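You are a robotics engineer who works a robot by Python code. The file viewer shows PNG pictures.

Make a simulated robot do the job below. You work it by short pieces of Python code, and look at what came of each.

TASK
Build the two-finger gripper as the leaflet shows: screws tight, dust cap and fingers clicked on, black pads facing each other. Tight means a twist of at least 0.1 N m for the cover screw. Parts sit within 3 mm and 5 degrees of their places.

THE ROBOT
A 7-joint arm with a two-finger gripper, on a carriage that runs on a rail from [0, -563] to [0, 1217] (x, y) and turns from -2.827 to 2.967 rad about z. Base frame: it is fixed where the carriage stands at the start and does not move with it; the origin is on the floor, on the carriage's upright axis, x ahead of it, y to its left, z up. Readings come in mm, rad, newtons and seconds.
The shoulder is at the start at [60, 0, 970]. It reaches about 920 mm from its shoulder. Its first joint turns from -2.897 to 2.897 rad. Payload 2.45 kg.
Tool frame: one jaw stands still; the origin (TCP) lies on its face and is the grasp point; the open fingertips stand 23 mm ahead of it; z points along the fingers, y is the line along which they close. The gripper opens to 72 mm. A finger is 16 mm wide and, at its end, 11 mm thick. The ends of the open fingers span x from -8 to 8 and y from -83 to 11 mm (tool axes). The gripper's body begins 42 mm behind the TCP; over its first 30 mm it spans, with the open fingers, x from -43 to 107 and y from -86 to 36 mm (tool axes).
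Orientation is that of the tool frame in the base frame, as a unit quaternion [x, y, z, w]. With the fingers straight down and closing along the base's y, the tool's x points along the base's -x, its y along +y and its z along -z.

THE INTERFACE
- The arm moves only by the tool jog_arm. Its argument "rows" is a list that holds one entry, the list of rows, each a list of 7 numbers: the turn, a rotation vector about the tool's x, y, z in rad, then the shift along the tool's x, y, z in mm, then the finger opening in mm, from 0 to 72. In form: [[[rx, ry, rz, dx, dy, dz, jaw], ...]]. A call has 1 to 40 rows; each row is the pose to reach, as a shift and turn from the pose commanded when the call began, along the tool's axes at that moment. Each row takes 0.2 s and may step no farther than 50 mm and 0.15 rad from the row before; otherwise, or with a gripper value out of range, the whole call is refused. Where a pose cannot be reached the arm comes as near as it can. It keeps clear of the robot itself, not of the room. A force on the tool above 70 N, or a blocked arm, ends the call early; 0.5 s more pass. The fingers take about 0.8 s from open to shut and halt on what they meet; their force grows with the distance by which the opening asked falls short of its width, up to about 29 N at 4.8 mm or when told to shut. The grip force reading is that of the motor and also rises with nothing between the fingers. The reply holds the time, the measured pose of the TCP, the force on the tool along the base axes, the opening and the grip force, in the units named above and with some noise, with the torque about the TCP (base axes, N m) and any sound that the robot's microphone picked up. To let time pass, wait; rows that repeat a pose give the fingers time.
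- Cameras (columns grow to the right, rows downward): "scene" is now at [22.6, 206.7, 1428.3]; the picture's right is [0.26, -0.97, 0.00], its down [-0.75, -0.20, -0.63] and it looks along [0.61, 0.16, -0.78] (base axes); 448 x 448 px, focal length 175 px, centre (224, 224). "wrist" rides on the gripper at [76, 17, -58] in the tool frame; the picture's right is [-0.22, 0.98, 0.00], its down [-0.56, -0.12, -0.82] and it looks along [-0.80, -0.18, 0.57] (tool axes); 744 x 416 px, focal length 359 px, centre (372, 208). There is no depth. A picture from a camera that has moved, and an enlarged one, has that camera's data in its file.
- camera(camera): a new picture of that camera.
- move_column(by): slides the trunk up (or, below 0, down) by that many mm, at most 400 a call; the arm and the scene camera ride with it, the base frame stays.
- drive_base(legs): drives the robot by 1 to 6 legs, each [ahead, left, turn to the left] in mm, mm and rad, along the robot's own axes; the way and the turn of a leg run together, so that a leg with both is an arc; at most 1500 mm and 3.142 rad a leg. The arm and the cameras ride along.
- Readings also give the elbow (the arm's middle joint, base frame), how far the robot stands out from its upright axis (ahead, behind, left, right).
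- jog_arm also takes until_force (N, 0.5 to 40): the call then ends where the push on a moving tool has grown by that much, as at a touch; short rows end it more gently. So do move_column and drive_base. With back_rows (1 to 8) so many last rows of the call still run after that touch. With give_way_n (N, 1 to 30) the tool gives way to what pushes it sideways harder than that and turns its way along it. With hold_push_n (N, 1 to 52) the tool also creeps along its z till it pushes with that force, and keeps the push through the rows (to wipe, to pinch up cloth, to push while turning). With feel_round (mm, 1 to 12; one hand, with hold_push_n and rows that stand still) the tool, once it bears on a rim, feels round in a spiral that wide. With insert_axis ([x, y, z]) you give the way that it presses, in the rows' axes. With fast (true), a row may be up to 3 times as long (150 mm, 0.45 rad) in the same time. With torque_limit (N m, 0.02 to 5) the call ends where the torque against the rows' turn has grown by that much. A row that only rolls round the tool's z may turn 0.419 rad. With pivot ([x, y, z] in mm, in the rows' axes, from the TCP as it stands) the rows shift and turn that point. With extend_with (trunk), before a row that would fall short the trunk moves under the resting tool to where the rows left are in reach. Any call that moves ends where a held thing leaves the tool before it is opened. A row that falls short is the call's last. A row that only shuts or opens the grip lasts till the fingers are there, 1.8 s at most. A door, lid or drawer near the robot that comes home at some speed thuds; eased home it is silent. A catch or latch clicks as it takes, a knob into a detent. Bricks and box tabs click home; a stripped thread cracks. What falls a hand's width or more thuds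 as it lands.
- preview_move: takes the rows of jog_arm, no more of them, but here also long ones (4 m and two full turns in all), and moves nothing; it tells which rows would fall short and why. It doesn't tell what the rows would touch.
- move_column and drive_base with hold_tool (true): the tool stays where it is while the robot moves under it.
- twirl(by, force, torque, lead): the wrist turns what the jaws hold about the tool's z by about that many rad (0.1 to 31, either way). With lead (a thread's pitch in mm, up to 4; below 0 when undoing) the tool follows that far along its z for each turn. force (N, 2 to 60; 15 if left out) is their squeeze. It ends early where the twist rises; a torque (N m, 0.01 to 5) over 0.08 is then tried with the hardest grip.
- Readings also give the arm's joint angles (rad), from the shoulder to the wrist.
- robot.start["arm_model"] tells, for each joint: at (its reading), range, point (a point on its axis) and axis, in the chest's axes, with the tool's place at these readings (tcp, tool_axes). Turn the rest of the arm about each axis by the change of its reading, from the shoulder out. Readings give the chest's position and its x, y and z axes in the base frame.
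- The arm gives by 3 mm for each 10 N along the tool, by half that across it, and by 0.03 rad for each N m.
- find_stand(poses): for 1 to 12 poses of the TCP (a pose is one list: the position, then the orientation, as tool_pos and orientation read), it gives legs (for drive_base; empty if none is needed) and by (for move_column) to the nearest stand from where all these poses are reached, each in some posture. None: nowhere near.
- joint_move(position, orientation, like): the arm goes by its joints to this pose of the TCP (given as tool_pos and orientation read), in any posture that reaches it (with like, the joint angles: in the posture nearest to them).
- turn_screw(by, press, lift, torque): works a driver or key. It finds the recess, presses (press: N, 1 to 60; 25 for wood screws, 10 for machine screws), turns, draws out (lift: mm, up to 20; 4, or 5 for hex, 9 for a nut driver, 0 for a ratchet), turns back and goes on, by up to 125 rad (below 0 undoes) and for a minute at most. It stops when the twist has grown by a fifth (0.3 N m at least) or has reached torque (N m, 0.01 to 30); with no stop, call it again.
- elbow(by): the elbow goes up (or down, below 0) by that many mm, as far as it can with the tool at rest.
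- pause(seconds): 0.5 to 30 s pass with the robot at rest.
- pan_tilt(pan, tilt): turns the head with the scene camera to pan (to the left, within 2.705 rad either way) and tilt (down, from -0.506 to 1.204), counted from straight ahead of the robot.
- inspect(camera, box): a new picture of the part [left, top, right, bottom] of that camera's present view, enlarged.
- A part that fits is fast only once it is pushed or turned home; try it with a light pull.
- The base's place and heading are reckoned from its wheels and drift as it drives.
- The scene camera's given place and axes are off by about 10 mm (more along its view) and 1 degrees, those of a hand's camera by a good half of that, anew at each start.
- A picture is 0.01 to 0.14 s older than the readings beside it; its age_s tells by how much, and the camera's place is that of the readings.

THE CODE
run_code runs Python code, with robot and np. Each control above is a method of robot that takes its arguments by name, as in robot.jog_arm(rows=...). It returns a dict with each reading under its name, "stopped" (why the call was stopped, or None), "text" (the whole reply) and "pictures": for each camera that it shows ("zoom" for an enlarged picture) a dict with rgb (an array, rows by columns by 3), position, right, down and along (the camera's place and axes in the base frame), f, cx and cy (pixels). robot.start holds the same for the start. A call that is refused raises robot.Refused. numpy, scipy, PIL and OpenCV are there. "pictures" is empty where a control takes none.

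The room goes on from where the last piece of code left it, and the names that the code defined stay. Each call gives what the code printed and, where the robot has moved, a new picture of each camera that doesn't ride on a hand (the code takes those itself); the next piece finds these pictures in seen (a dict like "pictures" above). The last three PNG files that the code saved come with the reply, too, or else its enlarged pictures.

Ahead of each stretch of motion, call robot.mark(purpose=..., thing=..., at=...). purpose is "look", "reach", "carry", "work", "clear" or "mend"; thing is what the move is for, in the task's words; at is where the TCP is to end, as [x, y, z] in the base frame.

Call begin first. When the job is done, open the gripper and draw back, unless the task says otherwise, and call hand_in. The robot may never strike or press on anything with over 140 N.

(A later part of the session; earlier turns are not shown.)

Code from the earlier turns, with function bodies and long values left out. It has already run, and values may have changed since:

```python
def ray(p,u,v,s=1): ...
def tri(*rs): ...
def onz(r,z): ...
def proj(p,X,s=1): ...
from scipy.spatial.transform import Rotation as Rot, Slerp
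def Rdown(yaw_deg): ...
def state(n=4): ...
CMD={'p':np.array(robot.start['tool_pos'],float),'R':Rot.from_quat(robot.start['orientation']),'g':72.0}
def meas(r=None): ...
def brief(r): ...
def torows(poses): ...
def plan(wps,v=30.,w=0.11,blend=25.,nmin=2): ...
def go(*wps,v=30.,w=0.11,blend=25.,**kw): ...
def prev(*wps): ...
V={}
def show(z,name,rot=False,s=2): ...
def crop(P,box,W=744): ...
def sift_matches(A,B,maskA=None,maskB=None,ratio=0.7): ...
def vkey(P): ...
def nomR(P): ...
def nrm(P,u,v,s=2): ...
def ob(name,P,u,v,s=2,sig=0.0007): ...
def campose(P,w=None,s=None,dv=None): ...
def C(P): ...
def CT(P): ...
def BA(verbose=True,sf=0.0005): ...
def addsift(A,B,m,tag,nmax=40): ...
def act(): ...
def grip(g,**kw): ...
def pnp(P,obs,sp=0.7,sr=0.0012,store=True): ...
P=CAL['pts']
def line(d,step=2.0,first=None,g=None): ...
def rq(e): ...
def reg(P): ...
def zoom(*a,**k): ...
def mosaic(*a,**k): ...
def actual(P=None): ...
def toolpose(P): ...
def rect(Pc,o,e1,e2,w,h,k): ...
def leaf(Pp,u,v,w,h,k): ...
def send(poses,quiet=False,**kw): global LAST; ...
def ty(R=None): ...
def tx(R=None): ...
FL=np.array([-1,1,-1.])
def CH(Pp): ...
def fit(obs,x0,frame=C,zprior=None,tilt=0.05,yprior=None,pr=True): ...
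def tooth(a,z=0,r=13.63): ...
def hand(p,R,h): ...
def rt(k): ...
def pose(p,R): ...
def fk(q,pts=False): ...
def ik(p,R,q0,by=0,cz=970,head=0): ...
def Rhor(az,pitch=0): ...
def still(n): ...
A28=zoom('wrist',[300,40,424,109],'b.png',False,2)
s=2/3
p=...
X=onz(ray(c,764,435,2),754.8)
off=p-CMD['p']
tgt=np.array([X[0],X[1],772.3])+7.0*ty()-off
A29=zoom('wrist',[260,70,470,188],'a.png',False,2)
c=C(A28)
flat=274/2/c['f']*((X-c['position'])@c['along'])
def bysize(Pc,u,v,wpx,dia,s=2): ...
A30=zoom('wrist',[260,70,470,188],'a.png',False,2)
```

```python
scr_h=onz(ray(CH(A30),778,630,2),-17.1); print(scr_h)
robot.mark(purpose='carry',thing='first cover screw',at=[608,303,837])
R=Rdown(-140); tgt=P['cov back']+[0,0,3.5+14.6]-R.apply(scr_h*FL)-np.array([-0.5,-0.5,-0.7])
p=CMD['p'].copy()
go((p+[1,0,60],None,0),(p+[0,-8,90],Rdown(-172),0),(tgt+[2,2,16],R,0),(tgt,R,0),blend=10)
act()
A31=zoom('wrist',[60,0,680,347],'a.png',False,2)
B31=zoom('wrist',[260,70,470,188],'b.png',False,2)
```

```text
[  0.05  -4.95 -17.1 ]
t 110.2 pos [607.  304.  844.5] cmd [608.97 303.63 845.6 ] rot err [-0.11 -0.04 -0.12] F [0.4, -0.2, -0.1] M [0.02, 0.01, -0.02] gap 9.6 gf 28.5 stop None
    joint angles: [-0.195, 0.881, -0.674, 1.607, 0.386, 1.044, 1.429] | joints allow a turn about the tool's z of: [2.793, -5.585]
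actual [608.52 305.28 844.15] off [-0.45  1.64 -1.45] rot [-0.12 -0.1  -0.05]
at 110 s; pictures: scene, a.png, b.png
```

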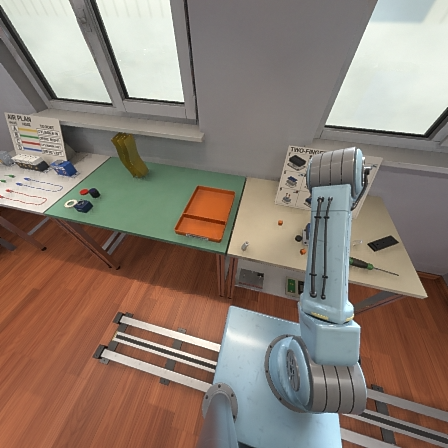

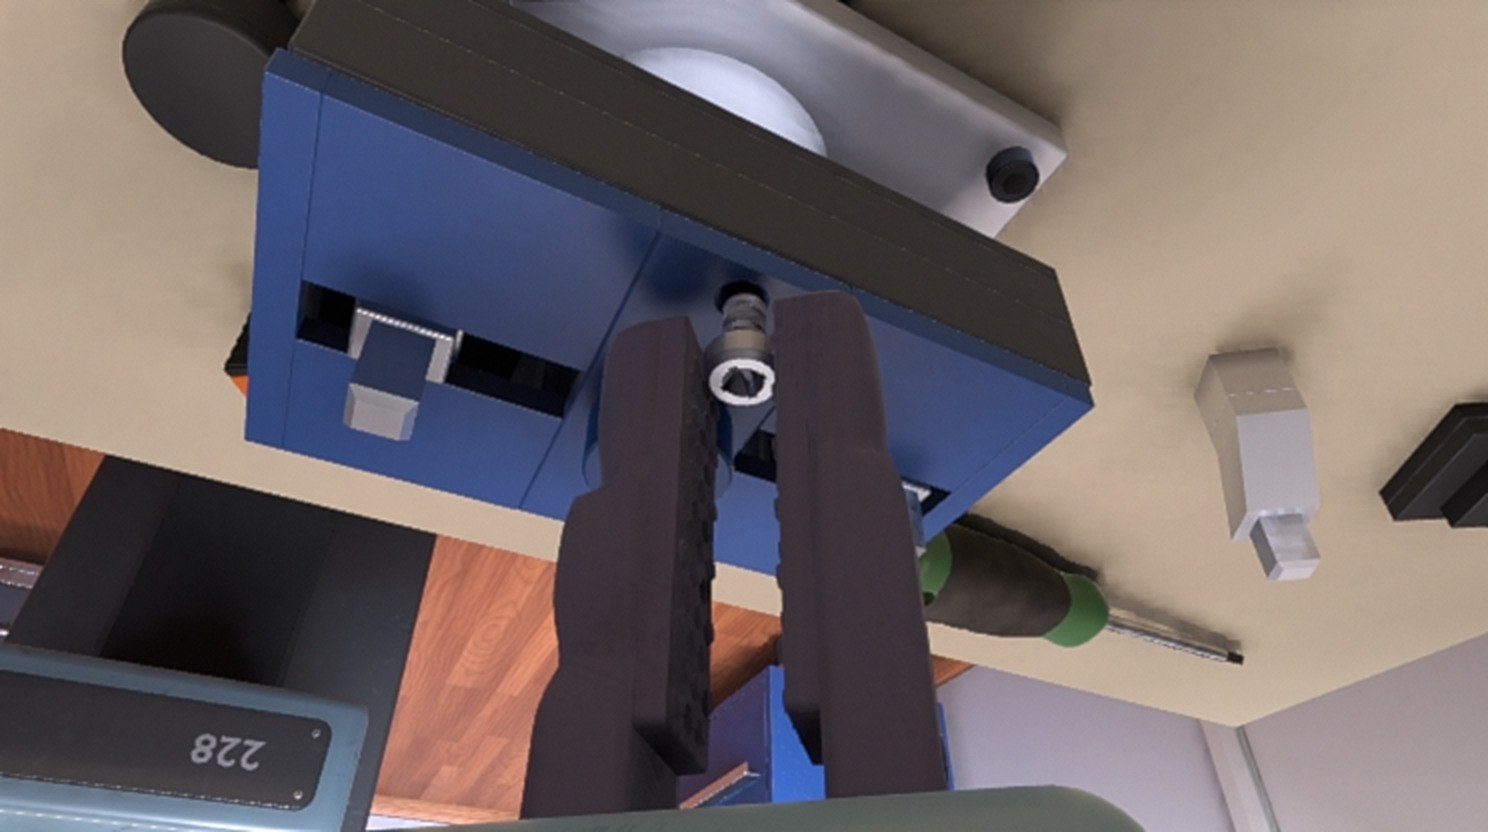

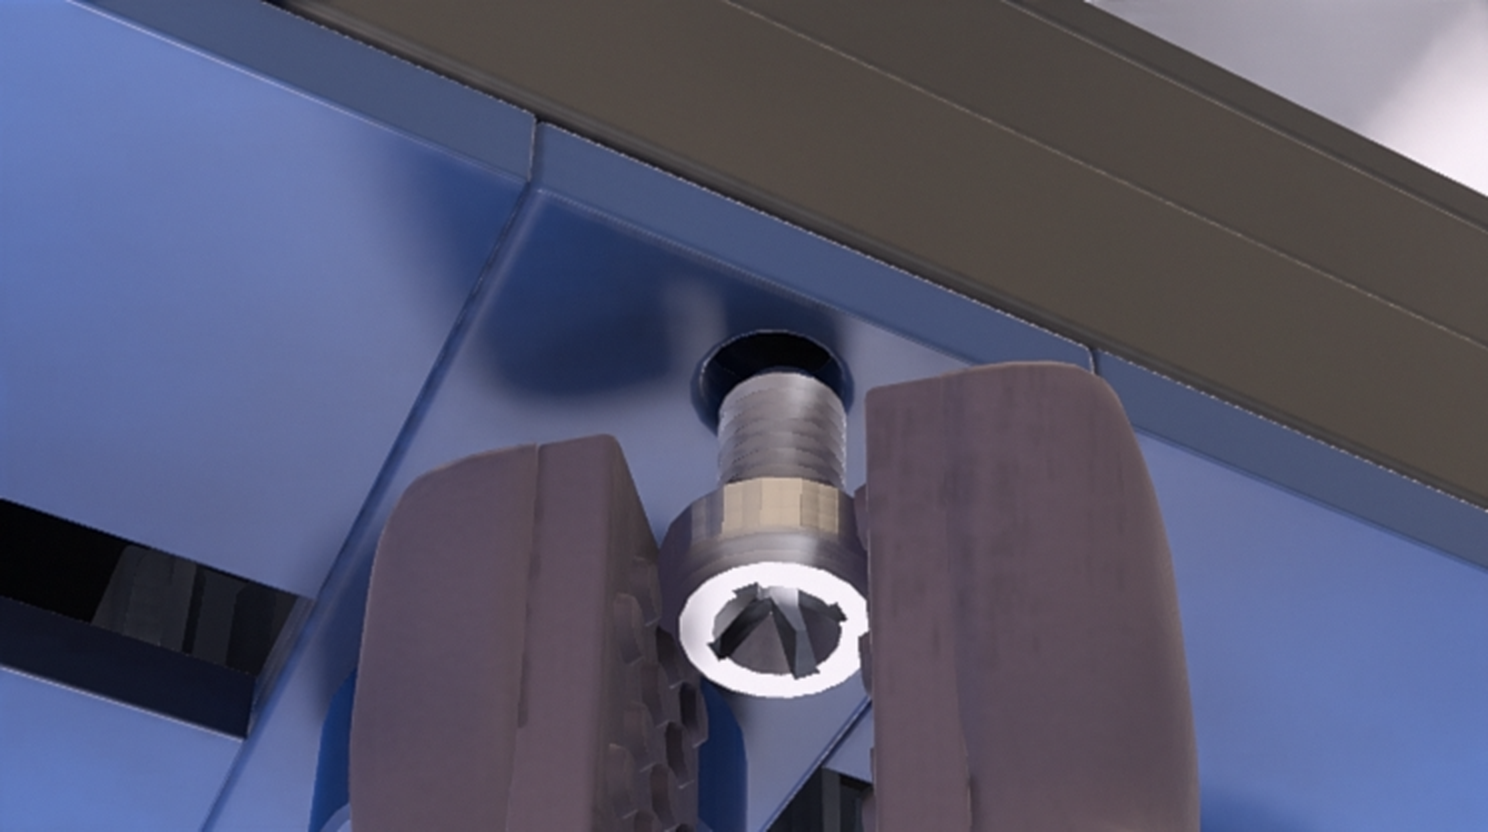

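```python
mc=[([36,62,4],A31,264,70),([-36,62,4],A31,244,439),([36,-62,4],A31,1095,405),([6.15,56,4],A31,303,280),([-6.15,56,4],A31,296,338),([6.15,15,4],B31,314,598),([-6.15,15,4],B31,247,740),([6.15,-56,4],A31,953,492),([30,0,4],B31,772,390),([36,15,4],B31,533,182)]
x=fit(mc,[20,-25,-38,140],CH,tilt=0.5)
Rc=Rot.from_euler('zxy',x[3:],degrees=True); hole_h=x[:3]+Rc.apply([30,0,4]); print('hole in hand',hole_h, onz(ray(CH(B31),772,390,2),hole_h[2]))
for uv,z in [((287,47),0),((1092,384),0),((1055,269),-29.7)]:
    o,d=ray(CH(A31),*uv,2); print(onz((Rc.inv().apply(o-x[:3]),Rc.inv().apply(d)),z))
print('tip',onz(ray(CH(B31),783,428,2),-30.7))
C31=zoom('wrist',[110,0,250,78],'a.png',False,2)
D31=zoom('wrist',[440,100,660,290],'b.png',False,2)
```

```text
fit [ 23.88 -24.54 -37.62 140.46  -0.18   0.11] sd [0.08 0.06 0.1  0.08 0.1  0.16] res [0.42 1.53 0.84 1.43 0.81 1.85 1.37 0.99 0.1  0.79]
hole in hand [  0.75  -5.43 -33.64] [  0.74  -5.42 -33.64]
[37.13 60.89  0.  ]
[ 36.85 -61.71   0.  ]
[ 36.44 -62.3  -29.7 ]
tip [  0.62  -4.85 -30.7 ]
at 110 s; pictures: a.png, b.png
```

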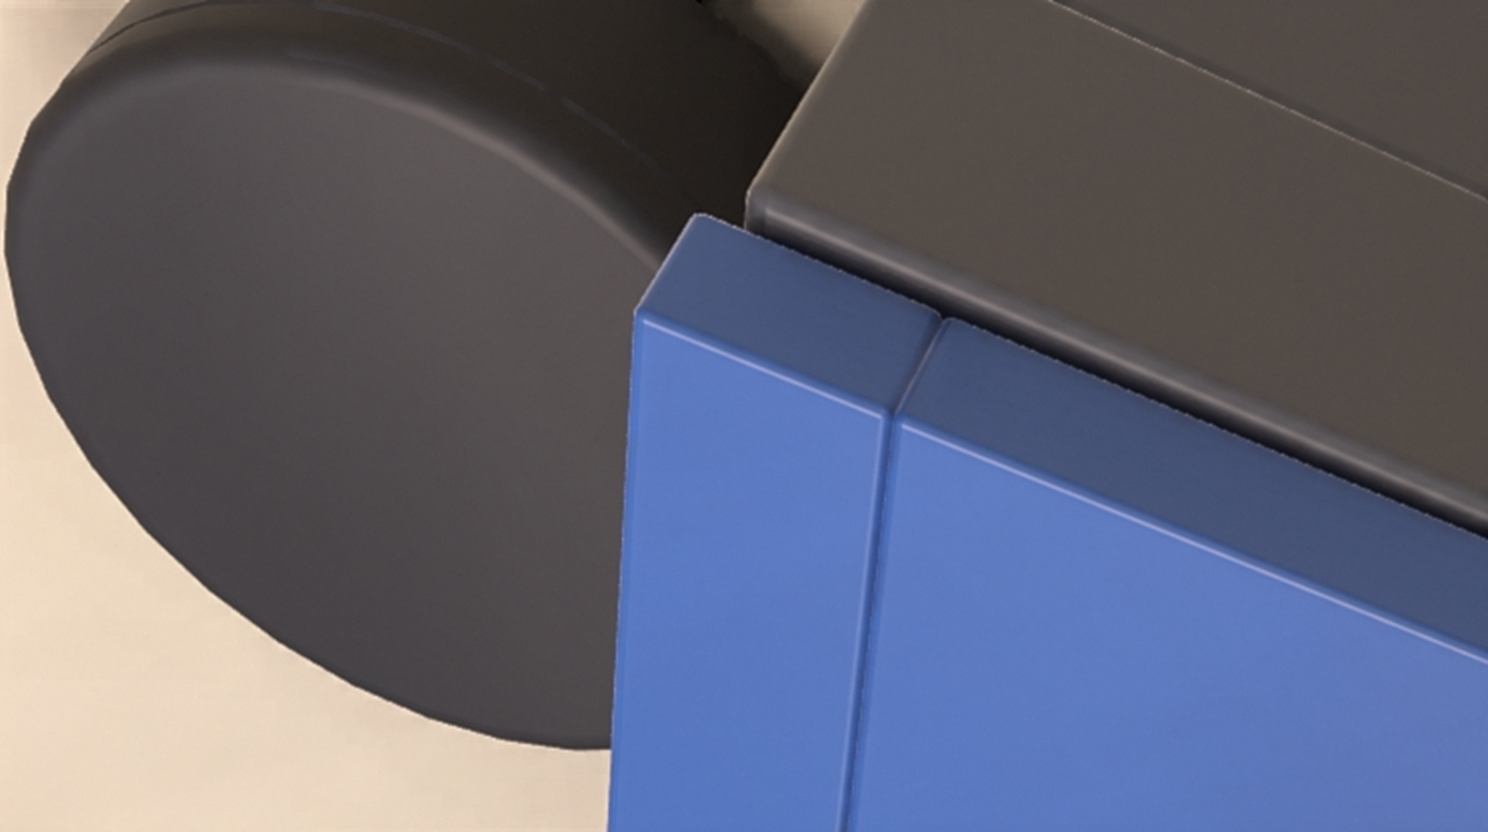

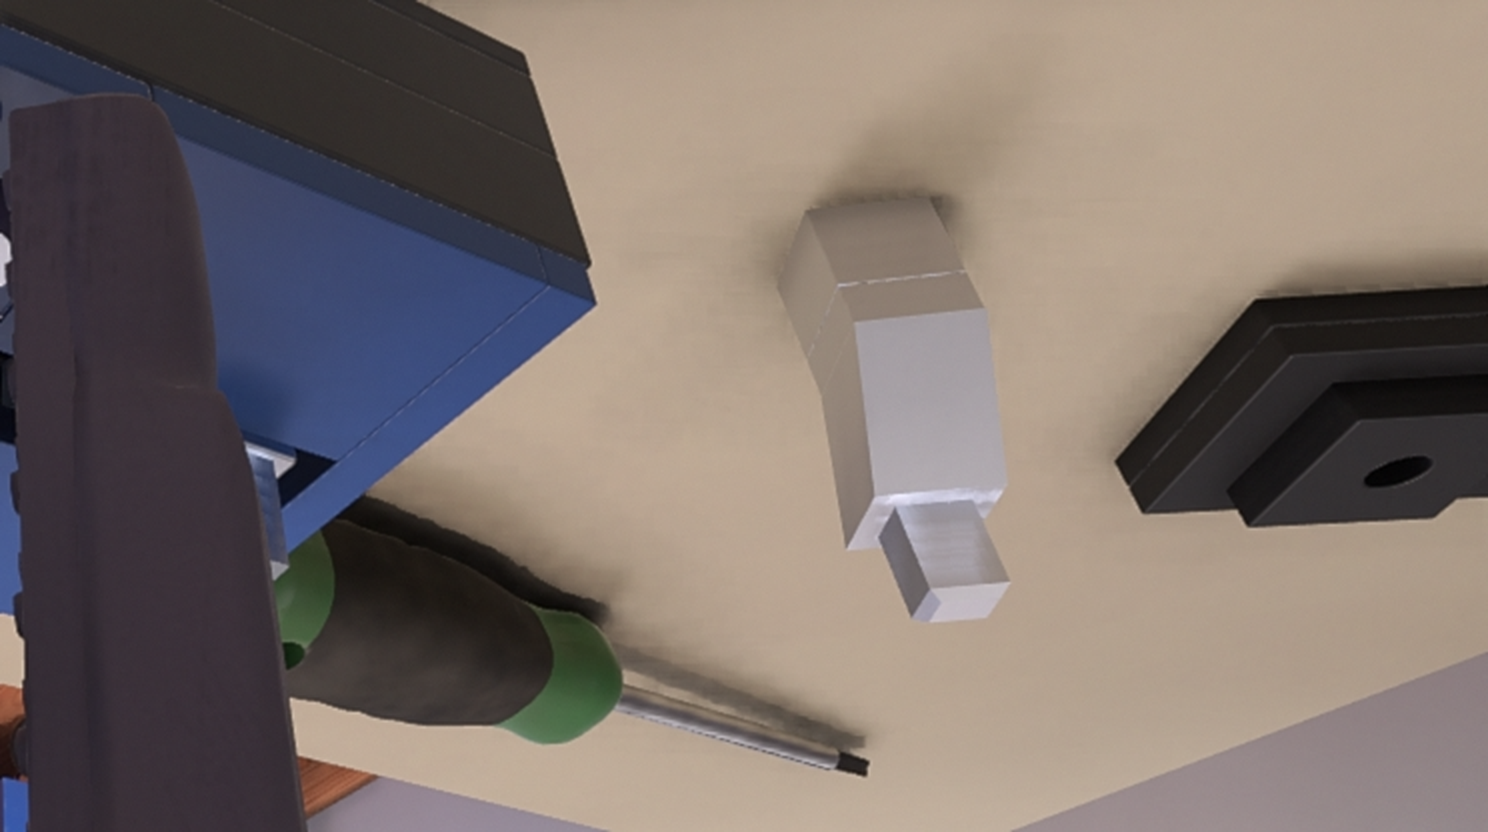

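```python
r=send(line([0.35,-0.3,-10],1.25,first=[-0.3,-0.15,-0.5]),until_force=6)
act()
A32=zoom('wrist',[60,0,680,347],'a.png',False,2)
B32=zoom('wrist',[260,70,470,188],'b.png',False,2)
```

```text
t 112.9 pos [607.7 303.4 837. ] cmd [608.94 303.25 837.38] rot err [-0.11 -0.04 -0.12] F [0.2, 0.7, 0.2] M [-0.04, -0.04, -0.06] gap 9.6 gf 28.6 stop stopped in row 10: the force on the tool changed by as much as was asked; the commanded pose now lies on the row's line, as far along as the tool got
    joint angles: [-0.19, 0.892, -0.668, 1.609, 0.398, 1.03, 1.428] | joints allow a turn about the tool's z of: [2.793, -5.585] | stopped in row 10: the force on the tool changed by as much as was asked; the commanded pose now lies on the row's line, as far along as the tool got
actual [608.71 304.83 836.85] off [-0.23  1.58 -0.53] rot [-0.08 -0.07 -0.1 ]
at 113 s; pictures: scene, a.png, b.png
```

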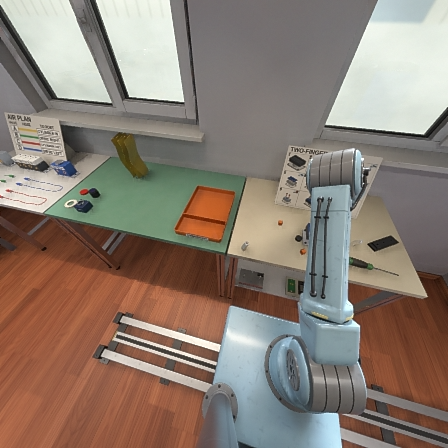

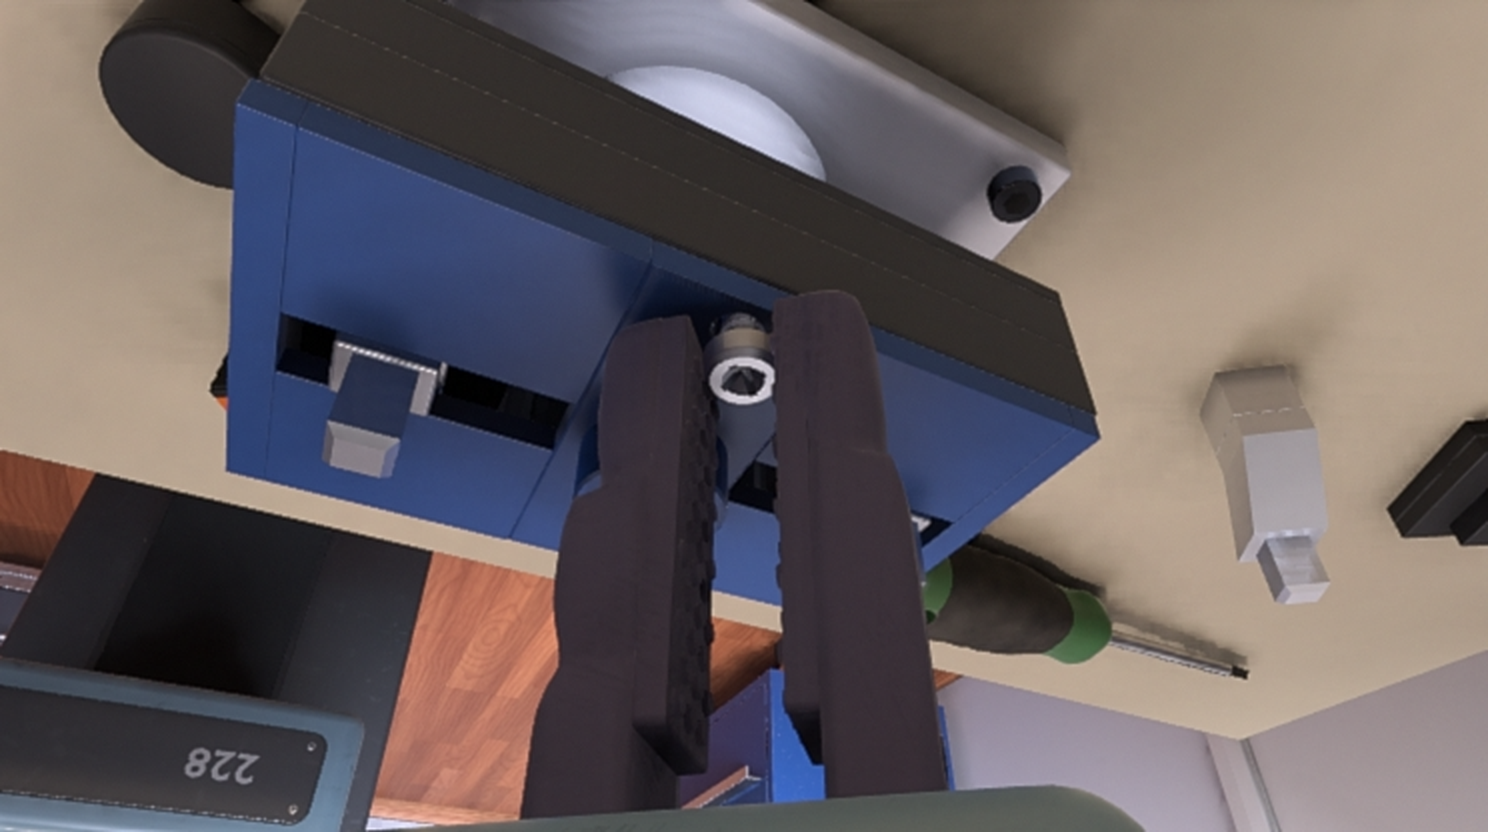

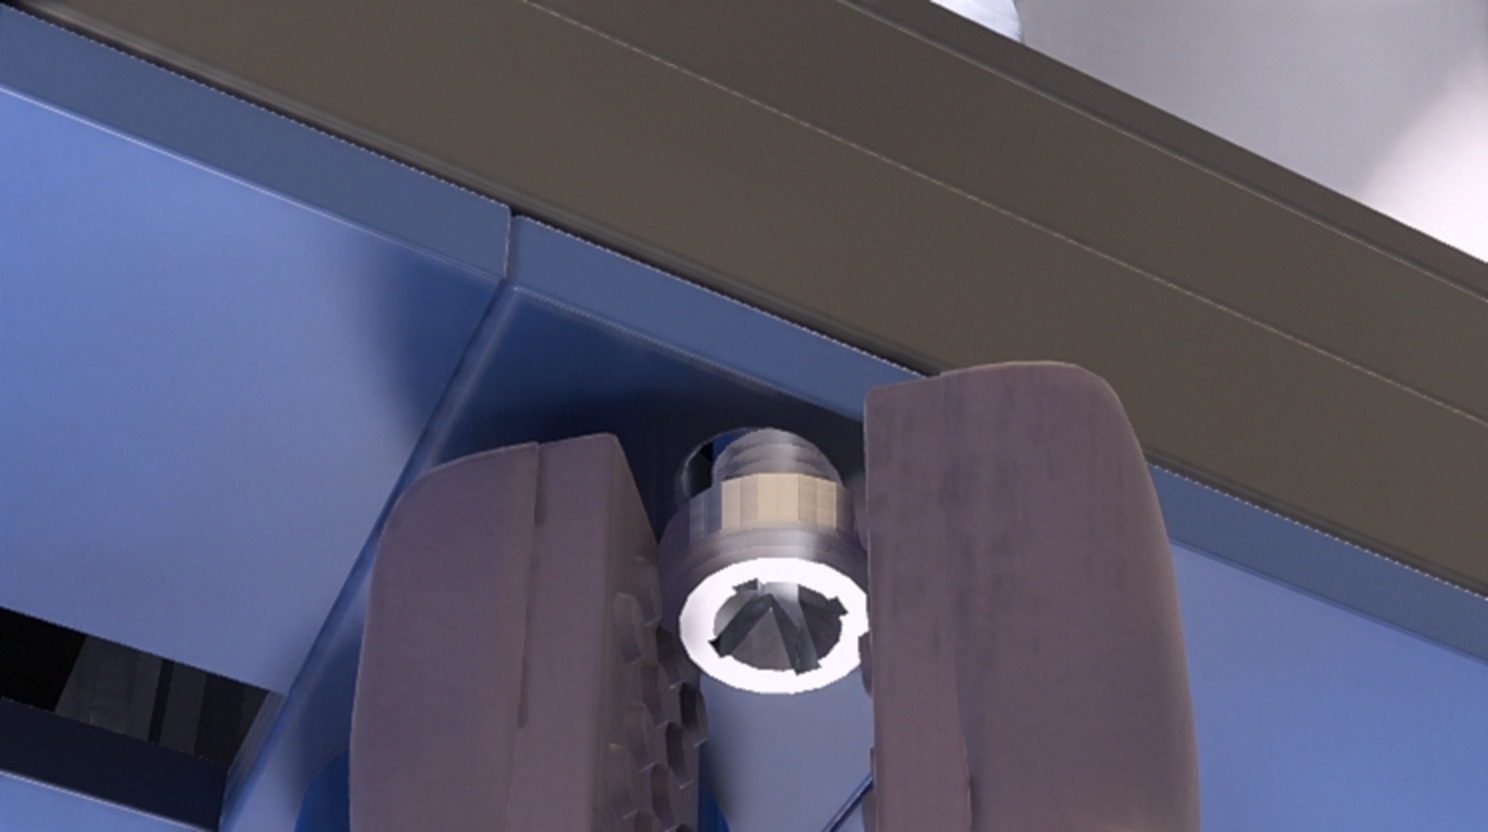

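```python
def turnrows(h,deg,dz0=0,dz=0,g=None,step=8.0):
    g=CMD['g'] if g is None else g
    p=CMD['p'].copy();R0=CMD['R'];piv=hand(p,R0,h);n=int(np.ceil(abs(deg)/step));out=[]
    for i in range(1,n+1):
        dR=Rot.from_euler('z',deg*i/n,degrees=True); out.append((piv+dR.apply(p-piv)+[0,0,dz0+dz*i/n],dR*R0,g))
    return out
robot.mark(purpose='work',thing='first cover screw',at=[602,303,836])
r=send(turnrows([0.1,-4.95,0],-85,dz0=-1.2,dz=-0.3),torque_limit=0.15)
act()
B33=zoom('wrist',[260,70,470,188],'b.png',False,2)
A33=zoom('wrist',[60,0,680,347],'a.png',False,2)
```

```text
t 115.3 pos [600.9 304.1 836.8] cmd [602.25 303.41 835.88] rot err [ 0.06 -0.15  0.33] F [0.9, 1.2, 1.8] M [-0.02, -0.03, 0.0] gap 9.6 gf 29.4 stop None
    joint angles: [-0.38, 1.063, -1.054, 1.637, 0.677, 1.283, 2.576] | joints allow a turn about the tool's z of: [1.396, -6.283]
actual [602.68 304.14 837.43] off [0.43 0.73 1.54] rot [ 0.07 -0.17  0.31]
at 115 s; pictures: scene, b.png, a.png
```

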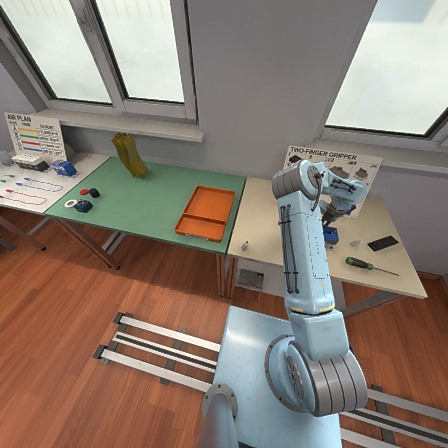

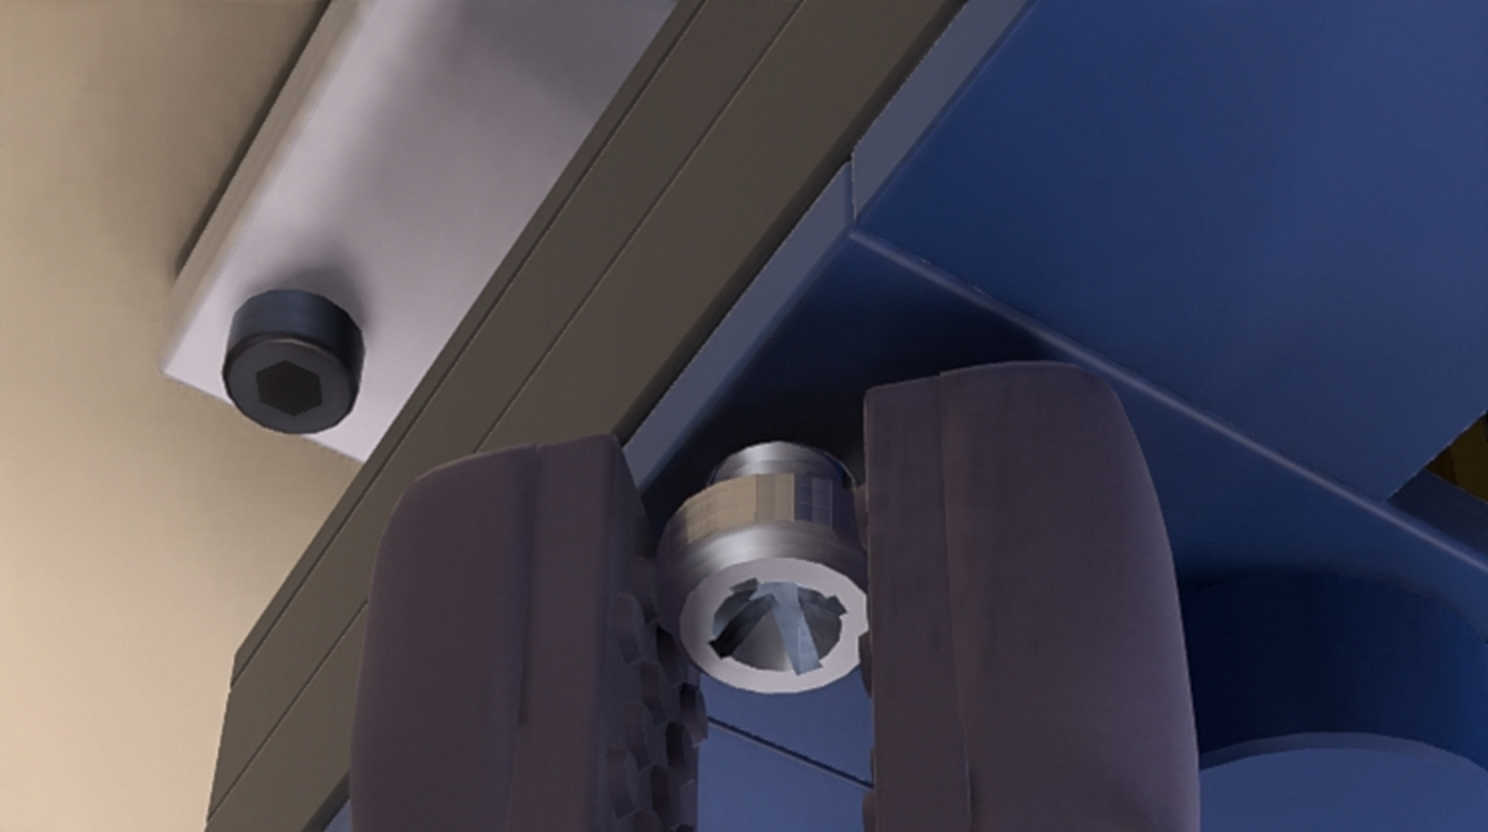

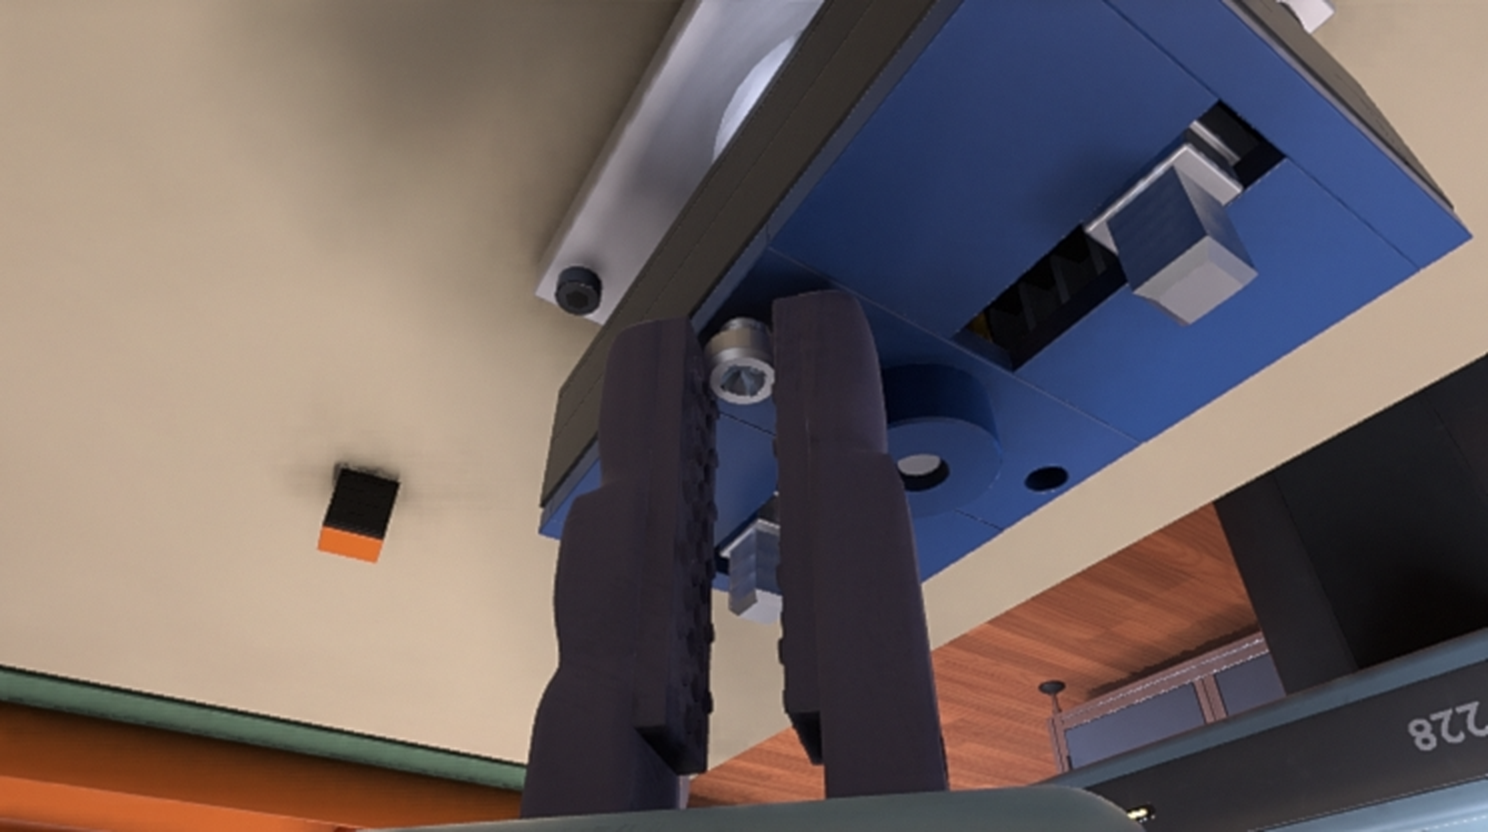

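```python
p=CMD['p']+[0,0,2.4]
r=send([(p,CMD['R'],0)]*3)
B34=zoom('wrist',[260,70,470,188],'b.png',False,2)
```

```text
t 116.0 pos [600.9 304.1 836.8] cmd [602.25 303.41 838.28] rot err [ 0.11 -0.04  0.33] F [-0.9, 0.8, -4.0] M [-0.01, 0.0, 0.0] gap 9.6 gf 29.3 stop None
    mean force: [0.66, 0.87, -2.17] | joint angles: [-0.38, 1.063, -1.054, 1.637, 0.675, 1.285, 2.578] | joints allow a turn about the tool's z of: [1.396, -6.283]
at 116 s; pictures: scene, b.png
```

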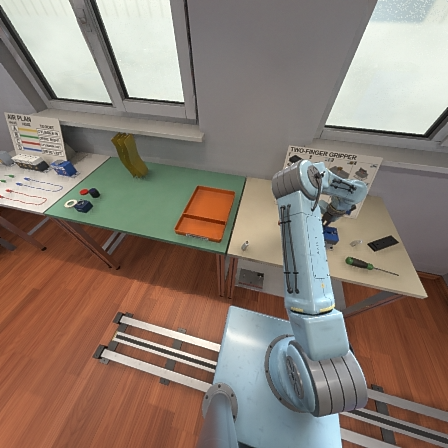

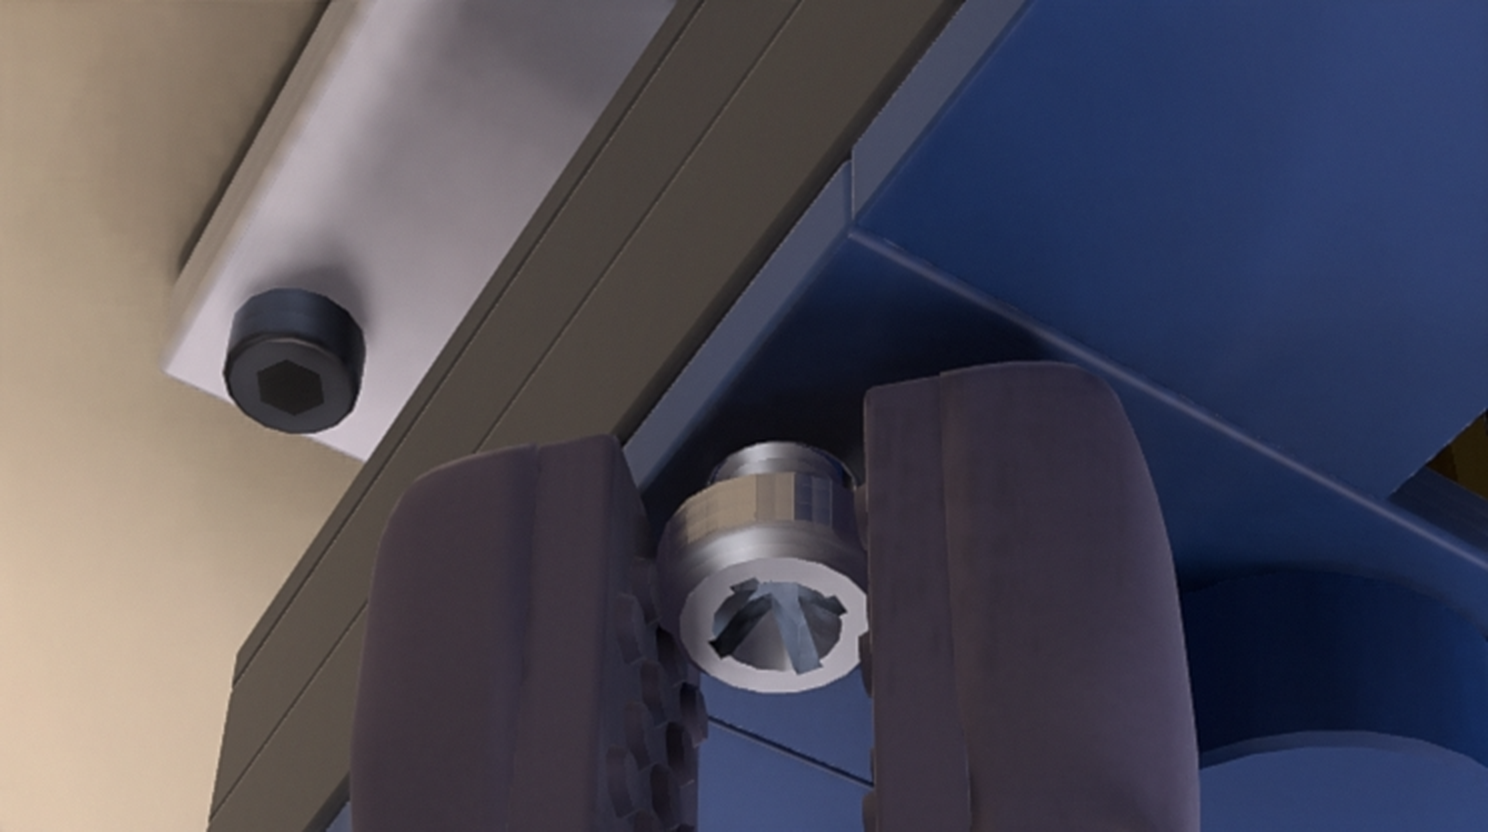

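```python
def torows(poses):
    Ri=CMD['R'].inv(); out=[]; pv=np.zeros(3)
    for p,R,g in poses:
        v=(Ri*R).as_rotvec(); n=np.linalg.norm(v)
        if n>0.5:
            v2=v-2*np.pi*v/n
            if np.linalg.norm(v2-pv)<np.linalg.norm(v-pv): v=v2
        pv=v; out.append([*map(float,v),*map(float,Ri.apply(np.array(p,float)-CMD['p'])),float(g)])
    return out
def go(*wps,v=30.,w=0.13,blend=25.,**kw):
    ps=plan(wps,v,w,blend)
    while len(ps)>40:
        r=send(ps[:40 if len(ps)>46 else 34],**kw); ps=ps[40 if len(ps)>46 else 34:]
        if r['stopped']: return r
    return send(ps,**kw)
R=Rdown(20); tgt=np.array([P['screw1'][0],P['screw1'][1],815])+7*ty(R); print(P['screw1'])
p=CMD['p'].copy()
wps=[(p+1.2*ty()+[0,0,5],None,19),(p+1.2*ty()+[0,0,30],None,19),([650,265,872],Rdown(-105),19),(tgt+[-10,5,40],R,19),(tgt,R,19)]
prev(*wps); print(len(plan(wps,30,0.145,8)))
robot.mark(purpose='clear',thing='first cover screw',at=[601,303,868])
send([(p+[0,0,-0.8],CMD['R'],17)])
robot.mark(purpose='reach',thing='second cover screw',at=[tgt[0],tgt[1],772])
go(*wps,w=0.145,blend=8)
act()
V[10]=mosaic(); show(V[10],'a.png',s=2/3)
A35=zoom('wrist',[300,40,424,109],'b.png',False,2)
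```

```text
[724.73 207.33 754.02]
every row is in reach
34
t 116.6 pos [600.9 302.7 838.3] cmd [602.25 303.41 837.48] rot err [ 0.21 -0.09 -0.28] F [0.2, -0.7, -0.9] M [0.0, 0.01, 0.02] gap 16.4 gf 0.2 stop None
    joint angles: [-0.38, 1.063, -1.058, 1.635, 0.674, 1.288, 2.585] | joints allow a turn about the tool's z of: [1.396, -6.283]
t 123.8 pos [720.6 213.1 814.8] cmd [722.34 213.91 815.  ] rot err [ 0.04 -0.23 -0.08] F [0.3, 0.4, -0.3] M [0.05, -0.04, 0.01] gap 19.4 gf 0.0 stop None
    joint angles: [0.33, 1.148, 0.045, 0.869, -0.415, 1.323, -1.014] | joints allow a turn about the tool's z of: [4.712, -2.094]
actual [720.46 213.06 814.57] off [-1.88 -0.85 -0.43] rot [ 0.02 -0.17 -0.07]
at 124 s; pictures: scene, a.png, b.png
```

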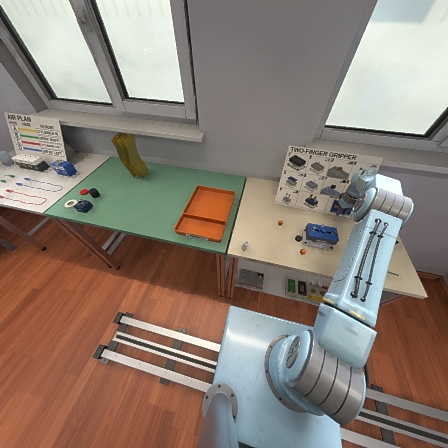

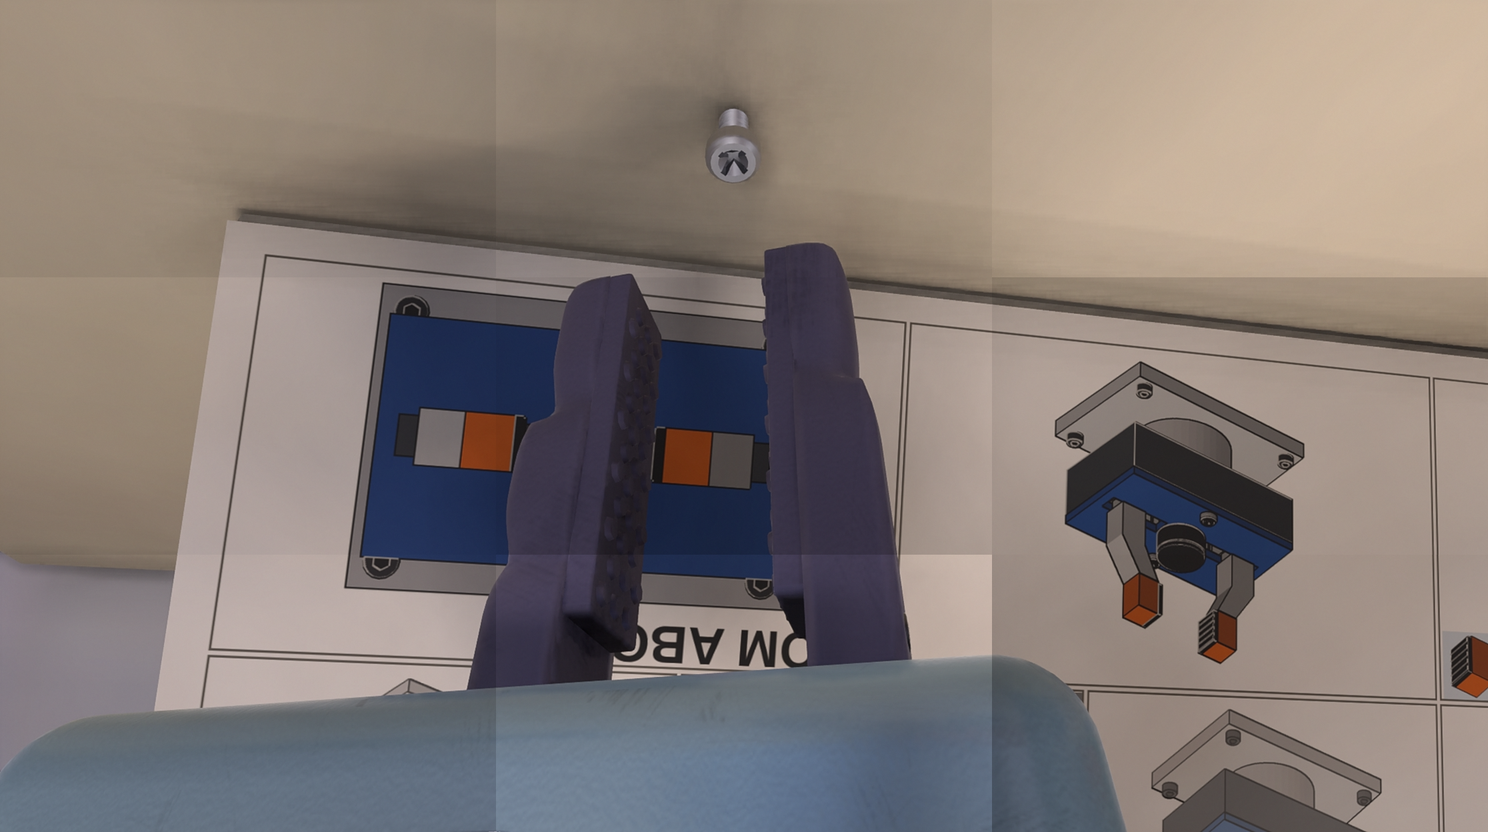

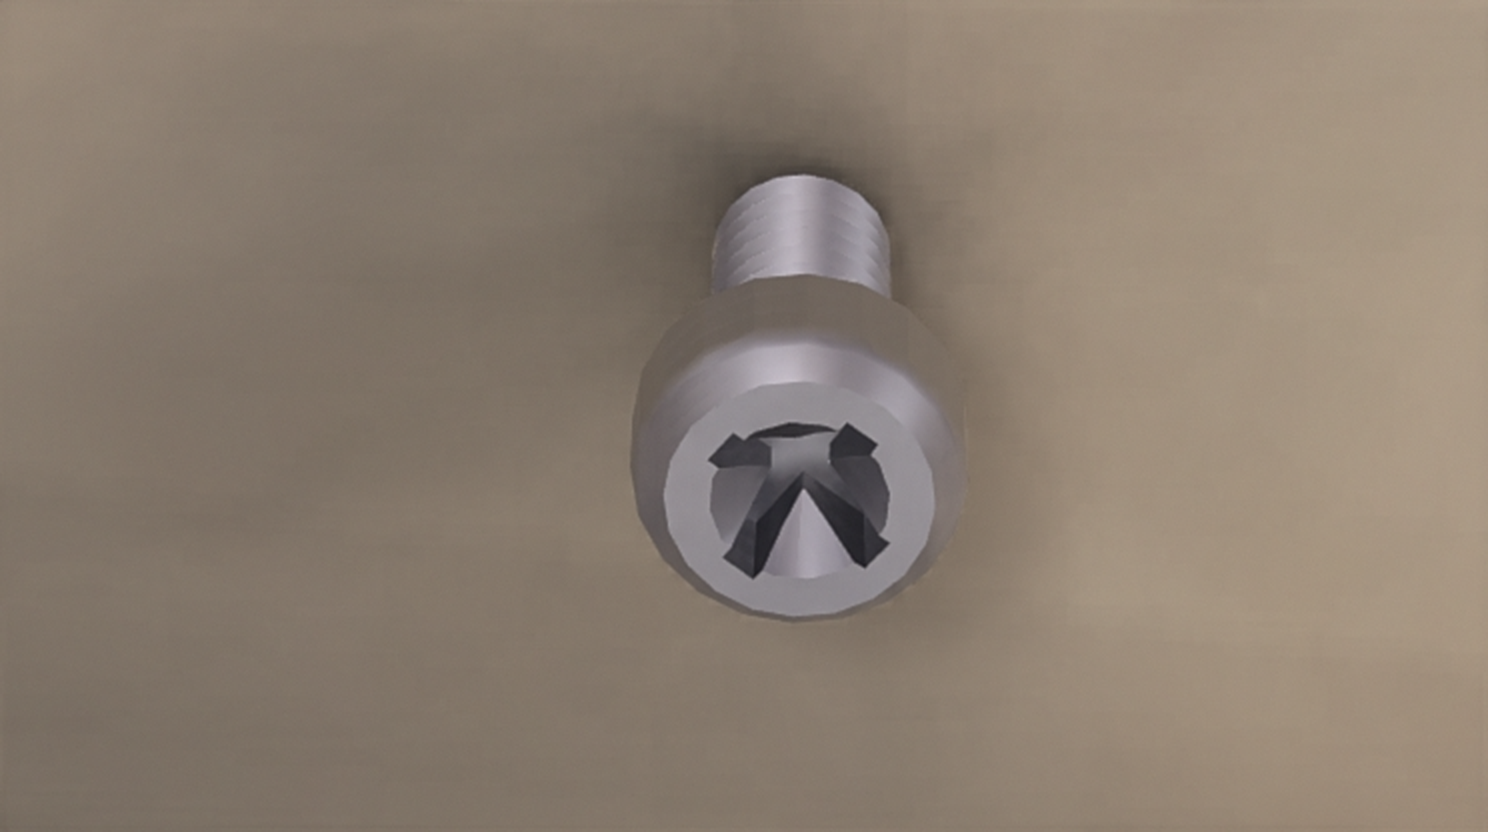

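```python
X=onz(ray(C(A35),799,500,2),754.8); print(X,bysize(C(A35),799,500,271,flat))
p,Ra=actual(); off=p-CMD['p']; R=Rdown(10); tgt=np.array([X[0],X[1],772.3])+7.0*ty(R)-off
r=go((tgt+[0,0,14]+0.5*ty(),R,18),(tgt,None,18),v=12,blend=4)
act()
A36=zoom('wrist',[260,70,470,188],'a.png',False,2)
```

```text
[724.42 207.4  754.8 ] [723.91 207.34 755.53]
t 125.4 pos [723.  216.7 772.8] cmd [725.08 215.14 772.73] rot err [ 0.02 -0.23 -0.02] F [-0.1, -0.4, -0.4] M [-0.01, 0.03, -0.01] gap 19.4 gf 0.0 stop None
    joint angles: [0.314, 1.215, 0.016, 0.857, -0.365, 1.257, -0.829] | joints allow a turn about the tool's z of: [4.363, -2.443]
actual [723.43 215.89 772.07] off [-1.65  0.75 -0.66] rot [ 0.07 -0.21  0.05]
at 125 s; pictures: scene, a.png
```

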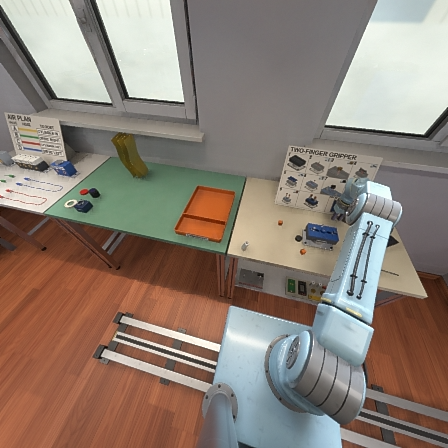

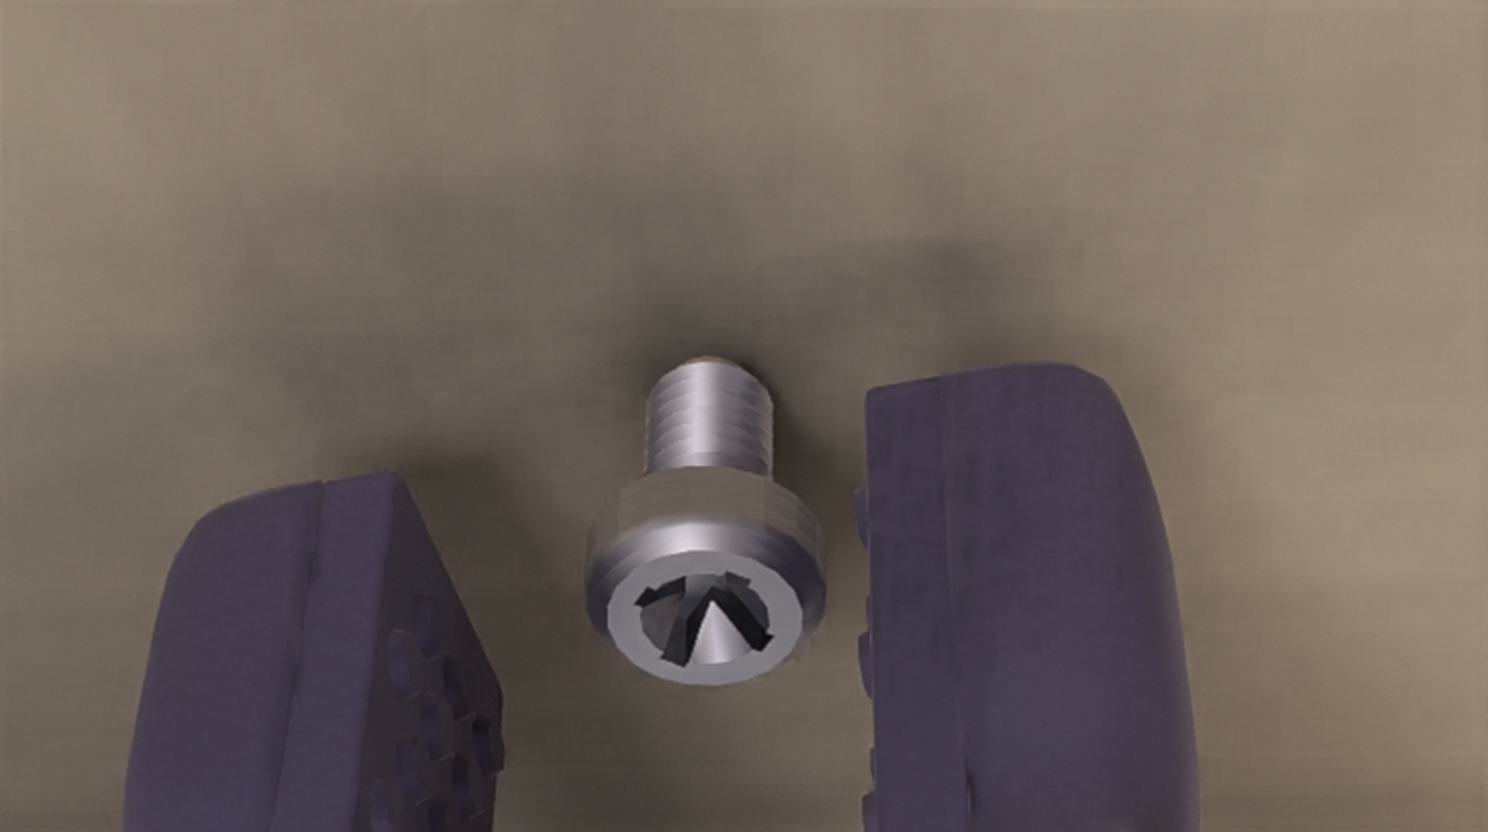

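```python
h=onz(ray(CH(A36),705,619,2),-17.3); print(h)
send([(CMD['p']+(h[1]+5.9)*ty(),CMD['R'],18)])
A37=zoom('wrist',[260,70,470,188],'a.png',False,2)
```

```text
[ -1.14  -8.   -17.3 ]
t 126.0 pos [723.8 213.7 770.9] cmd [725.44 213.07 772.73] rot err [ 0.02 -0.23 -0.02] F [0.6, -0.6, -0.5] M [0.01, 0.0, -0.04] gap 19.4 gf 0.1 stop None
    joint angles: [0.318, 1.22, 0.016, 0.845, -0.367, 1.267, -0.836] | joints allow a turn about the tool's z of: [4.363, -2.269]
at 126 s; pictures: scene, a.png
```

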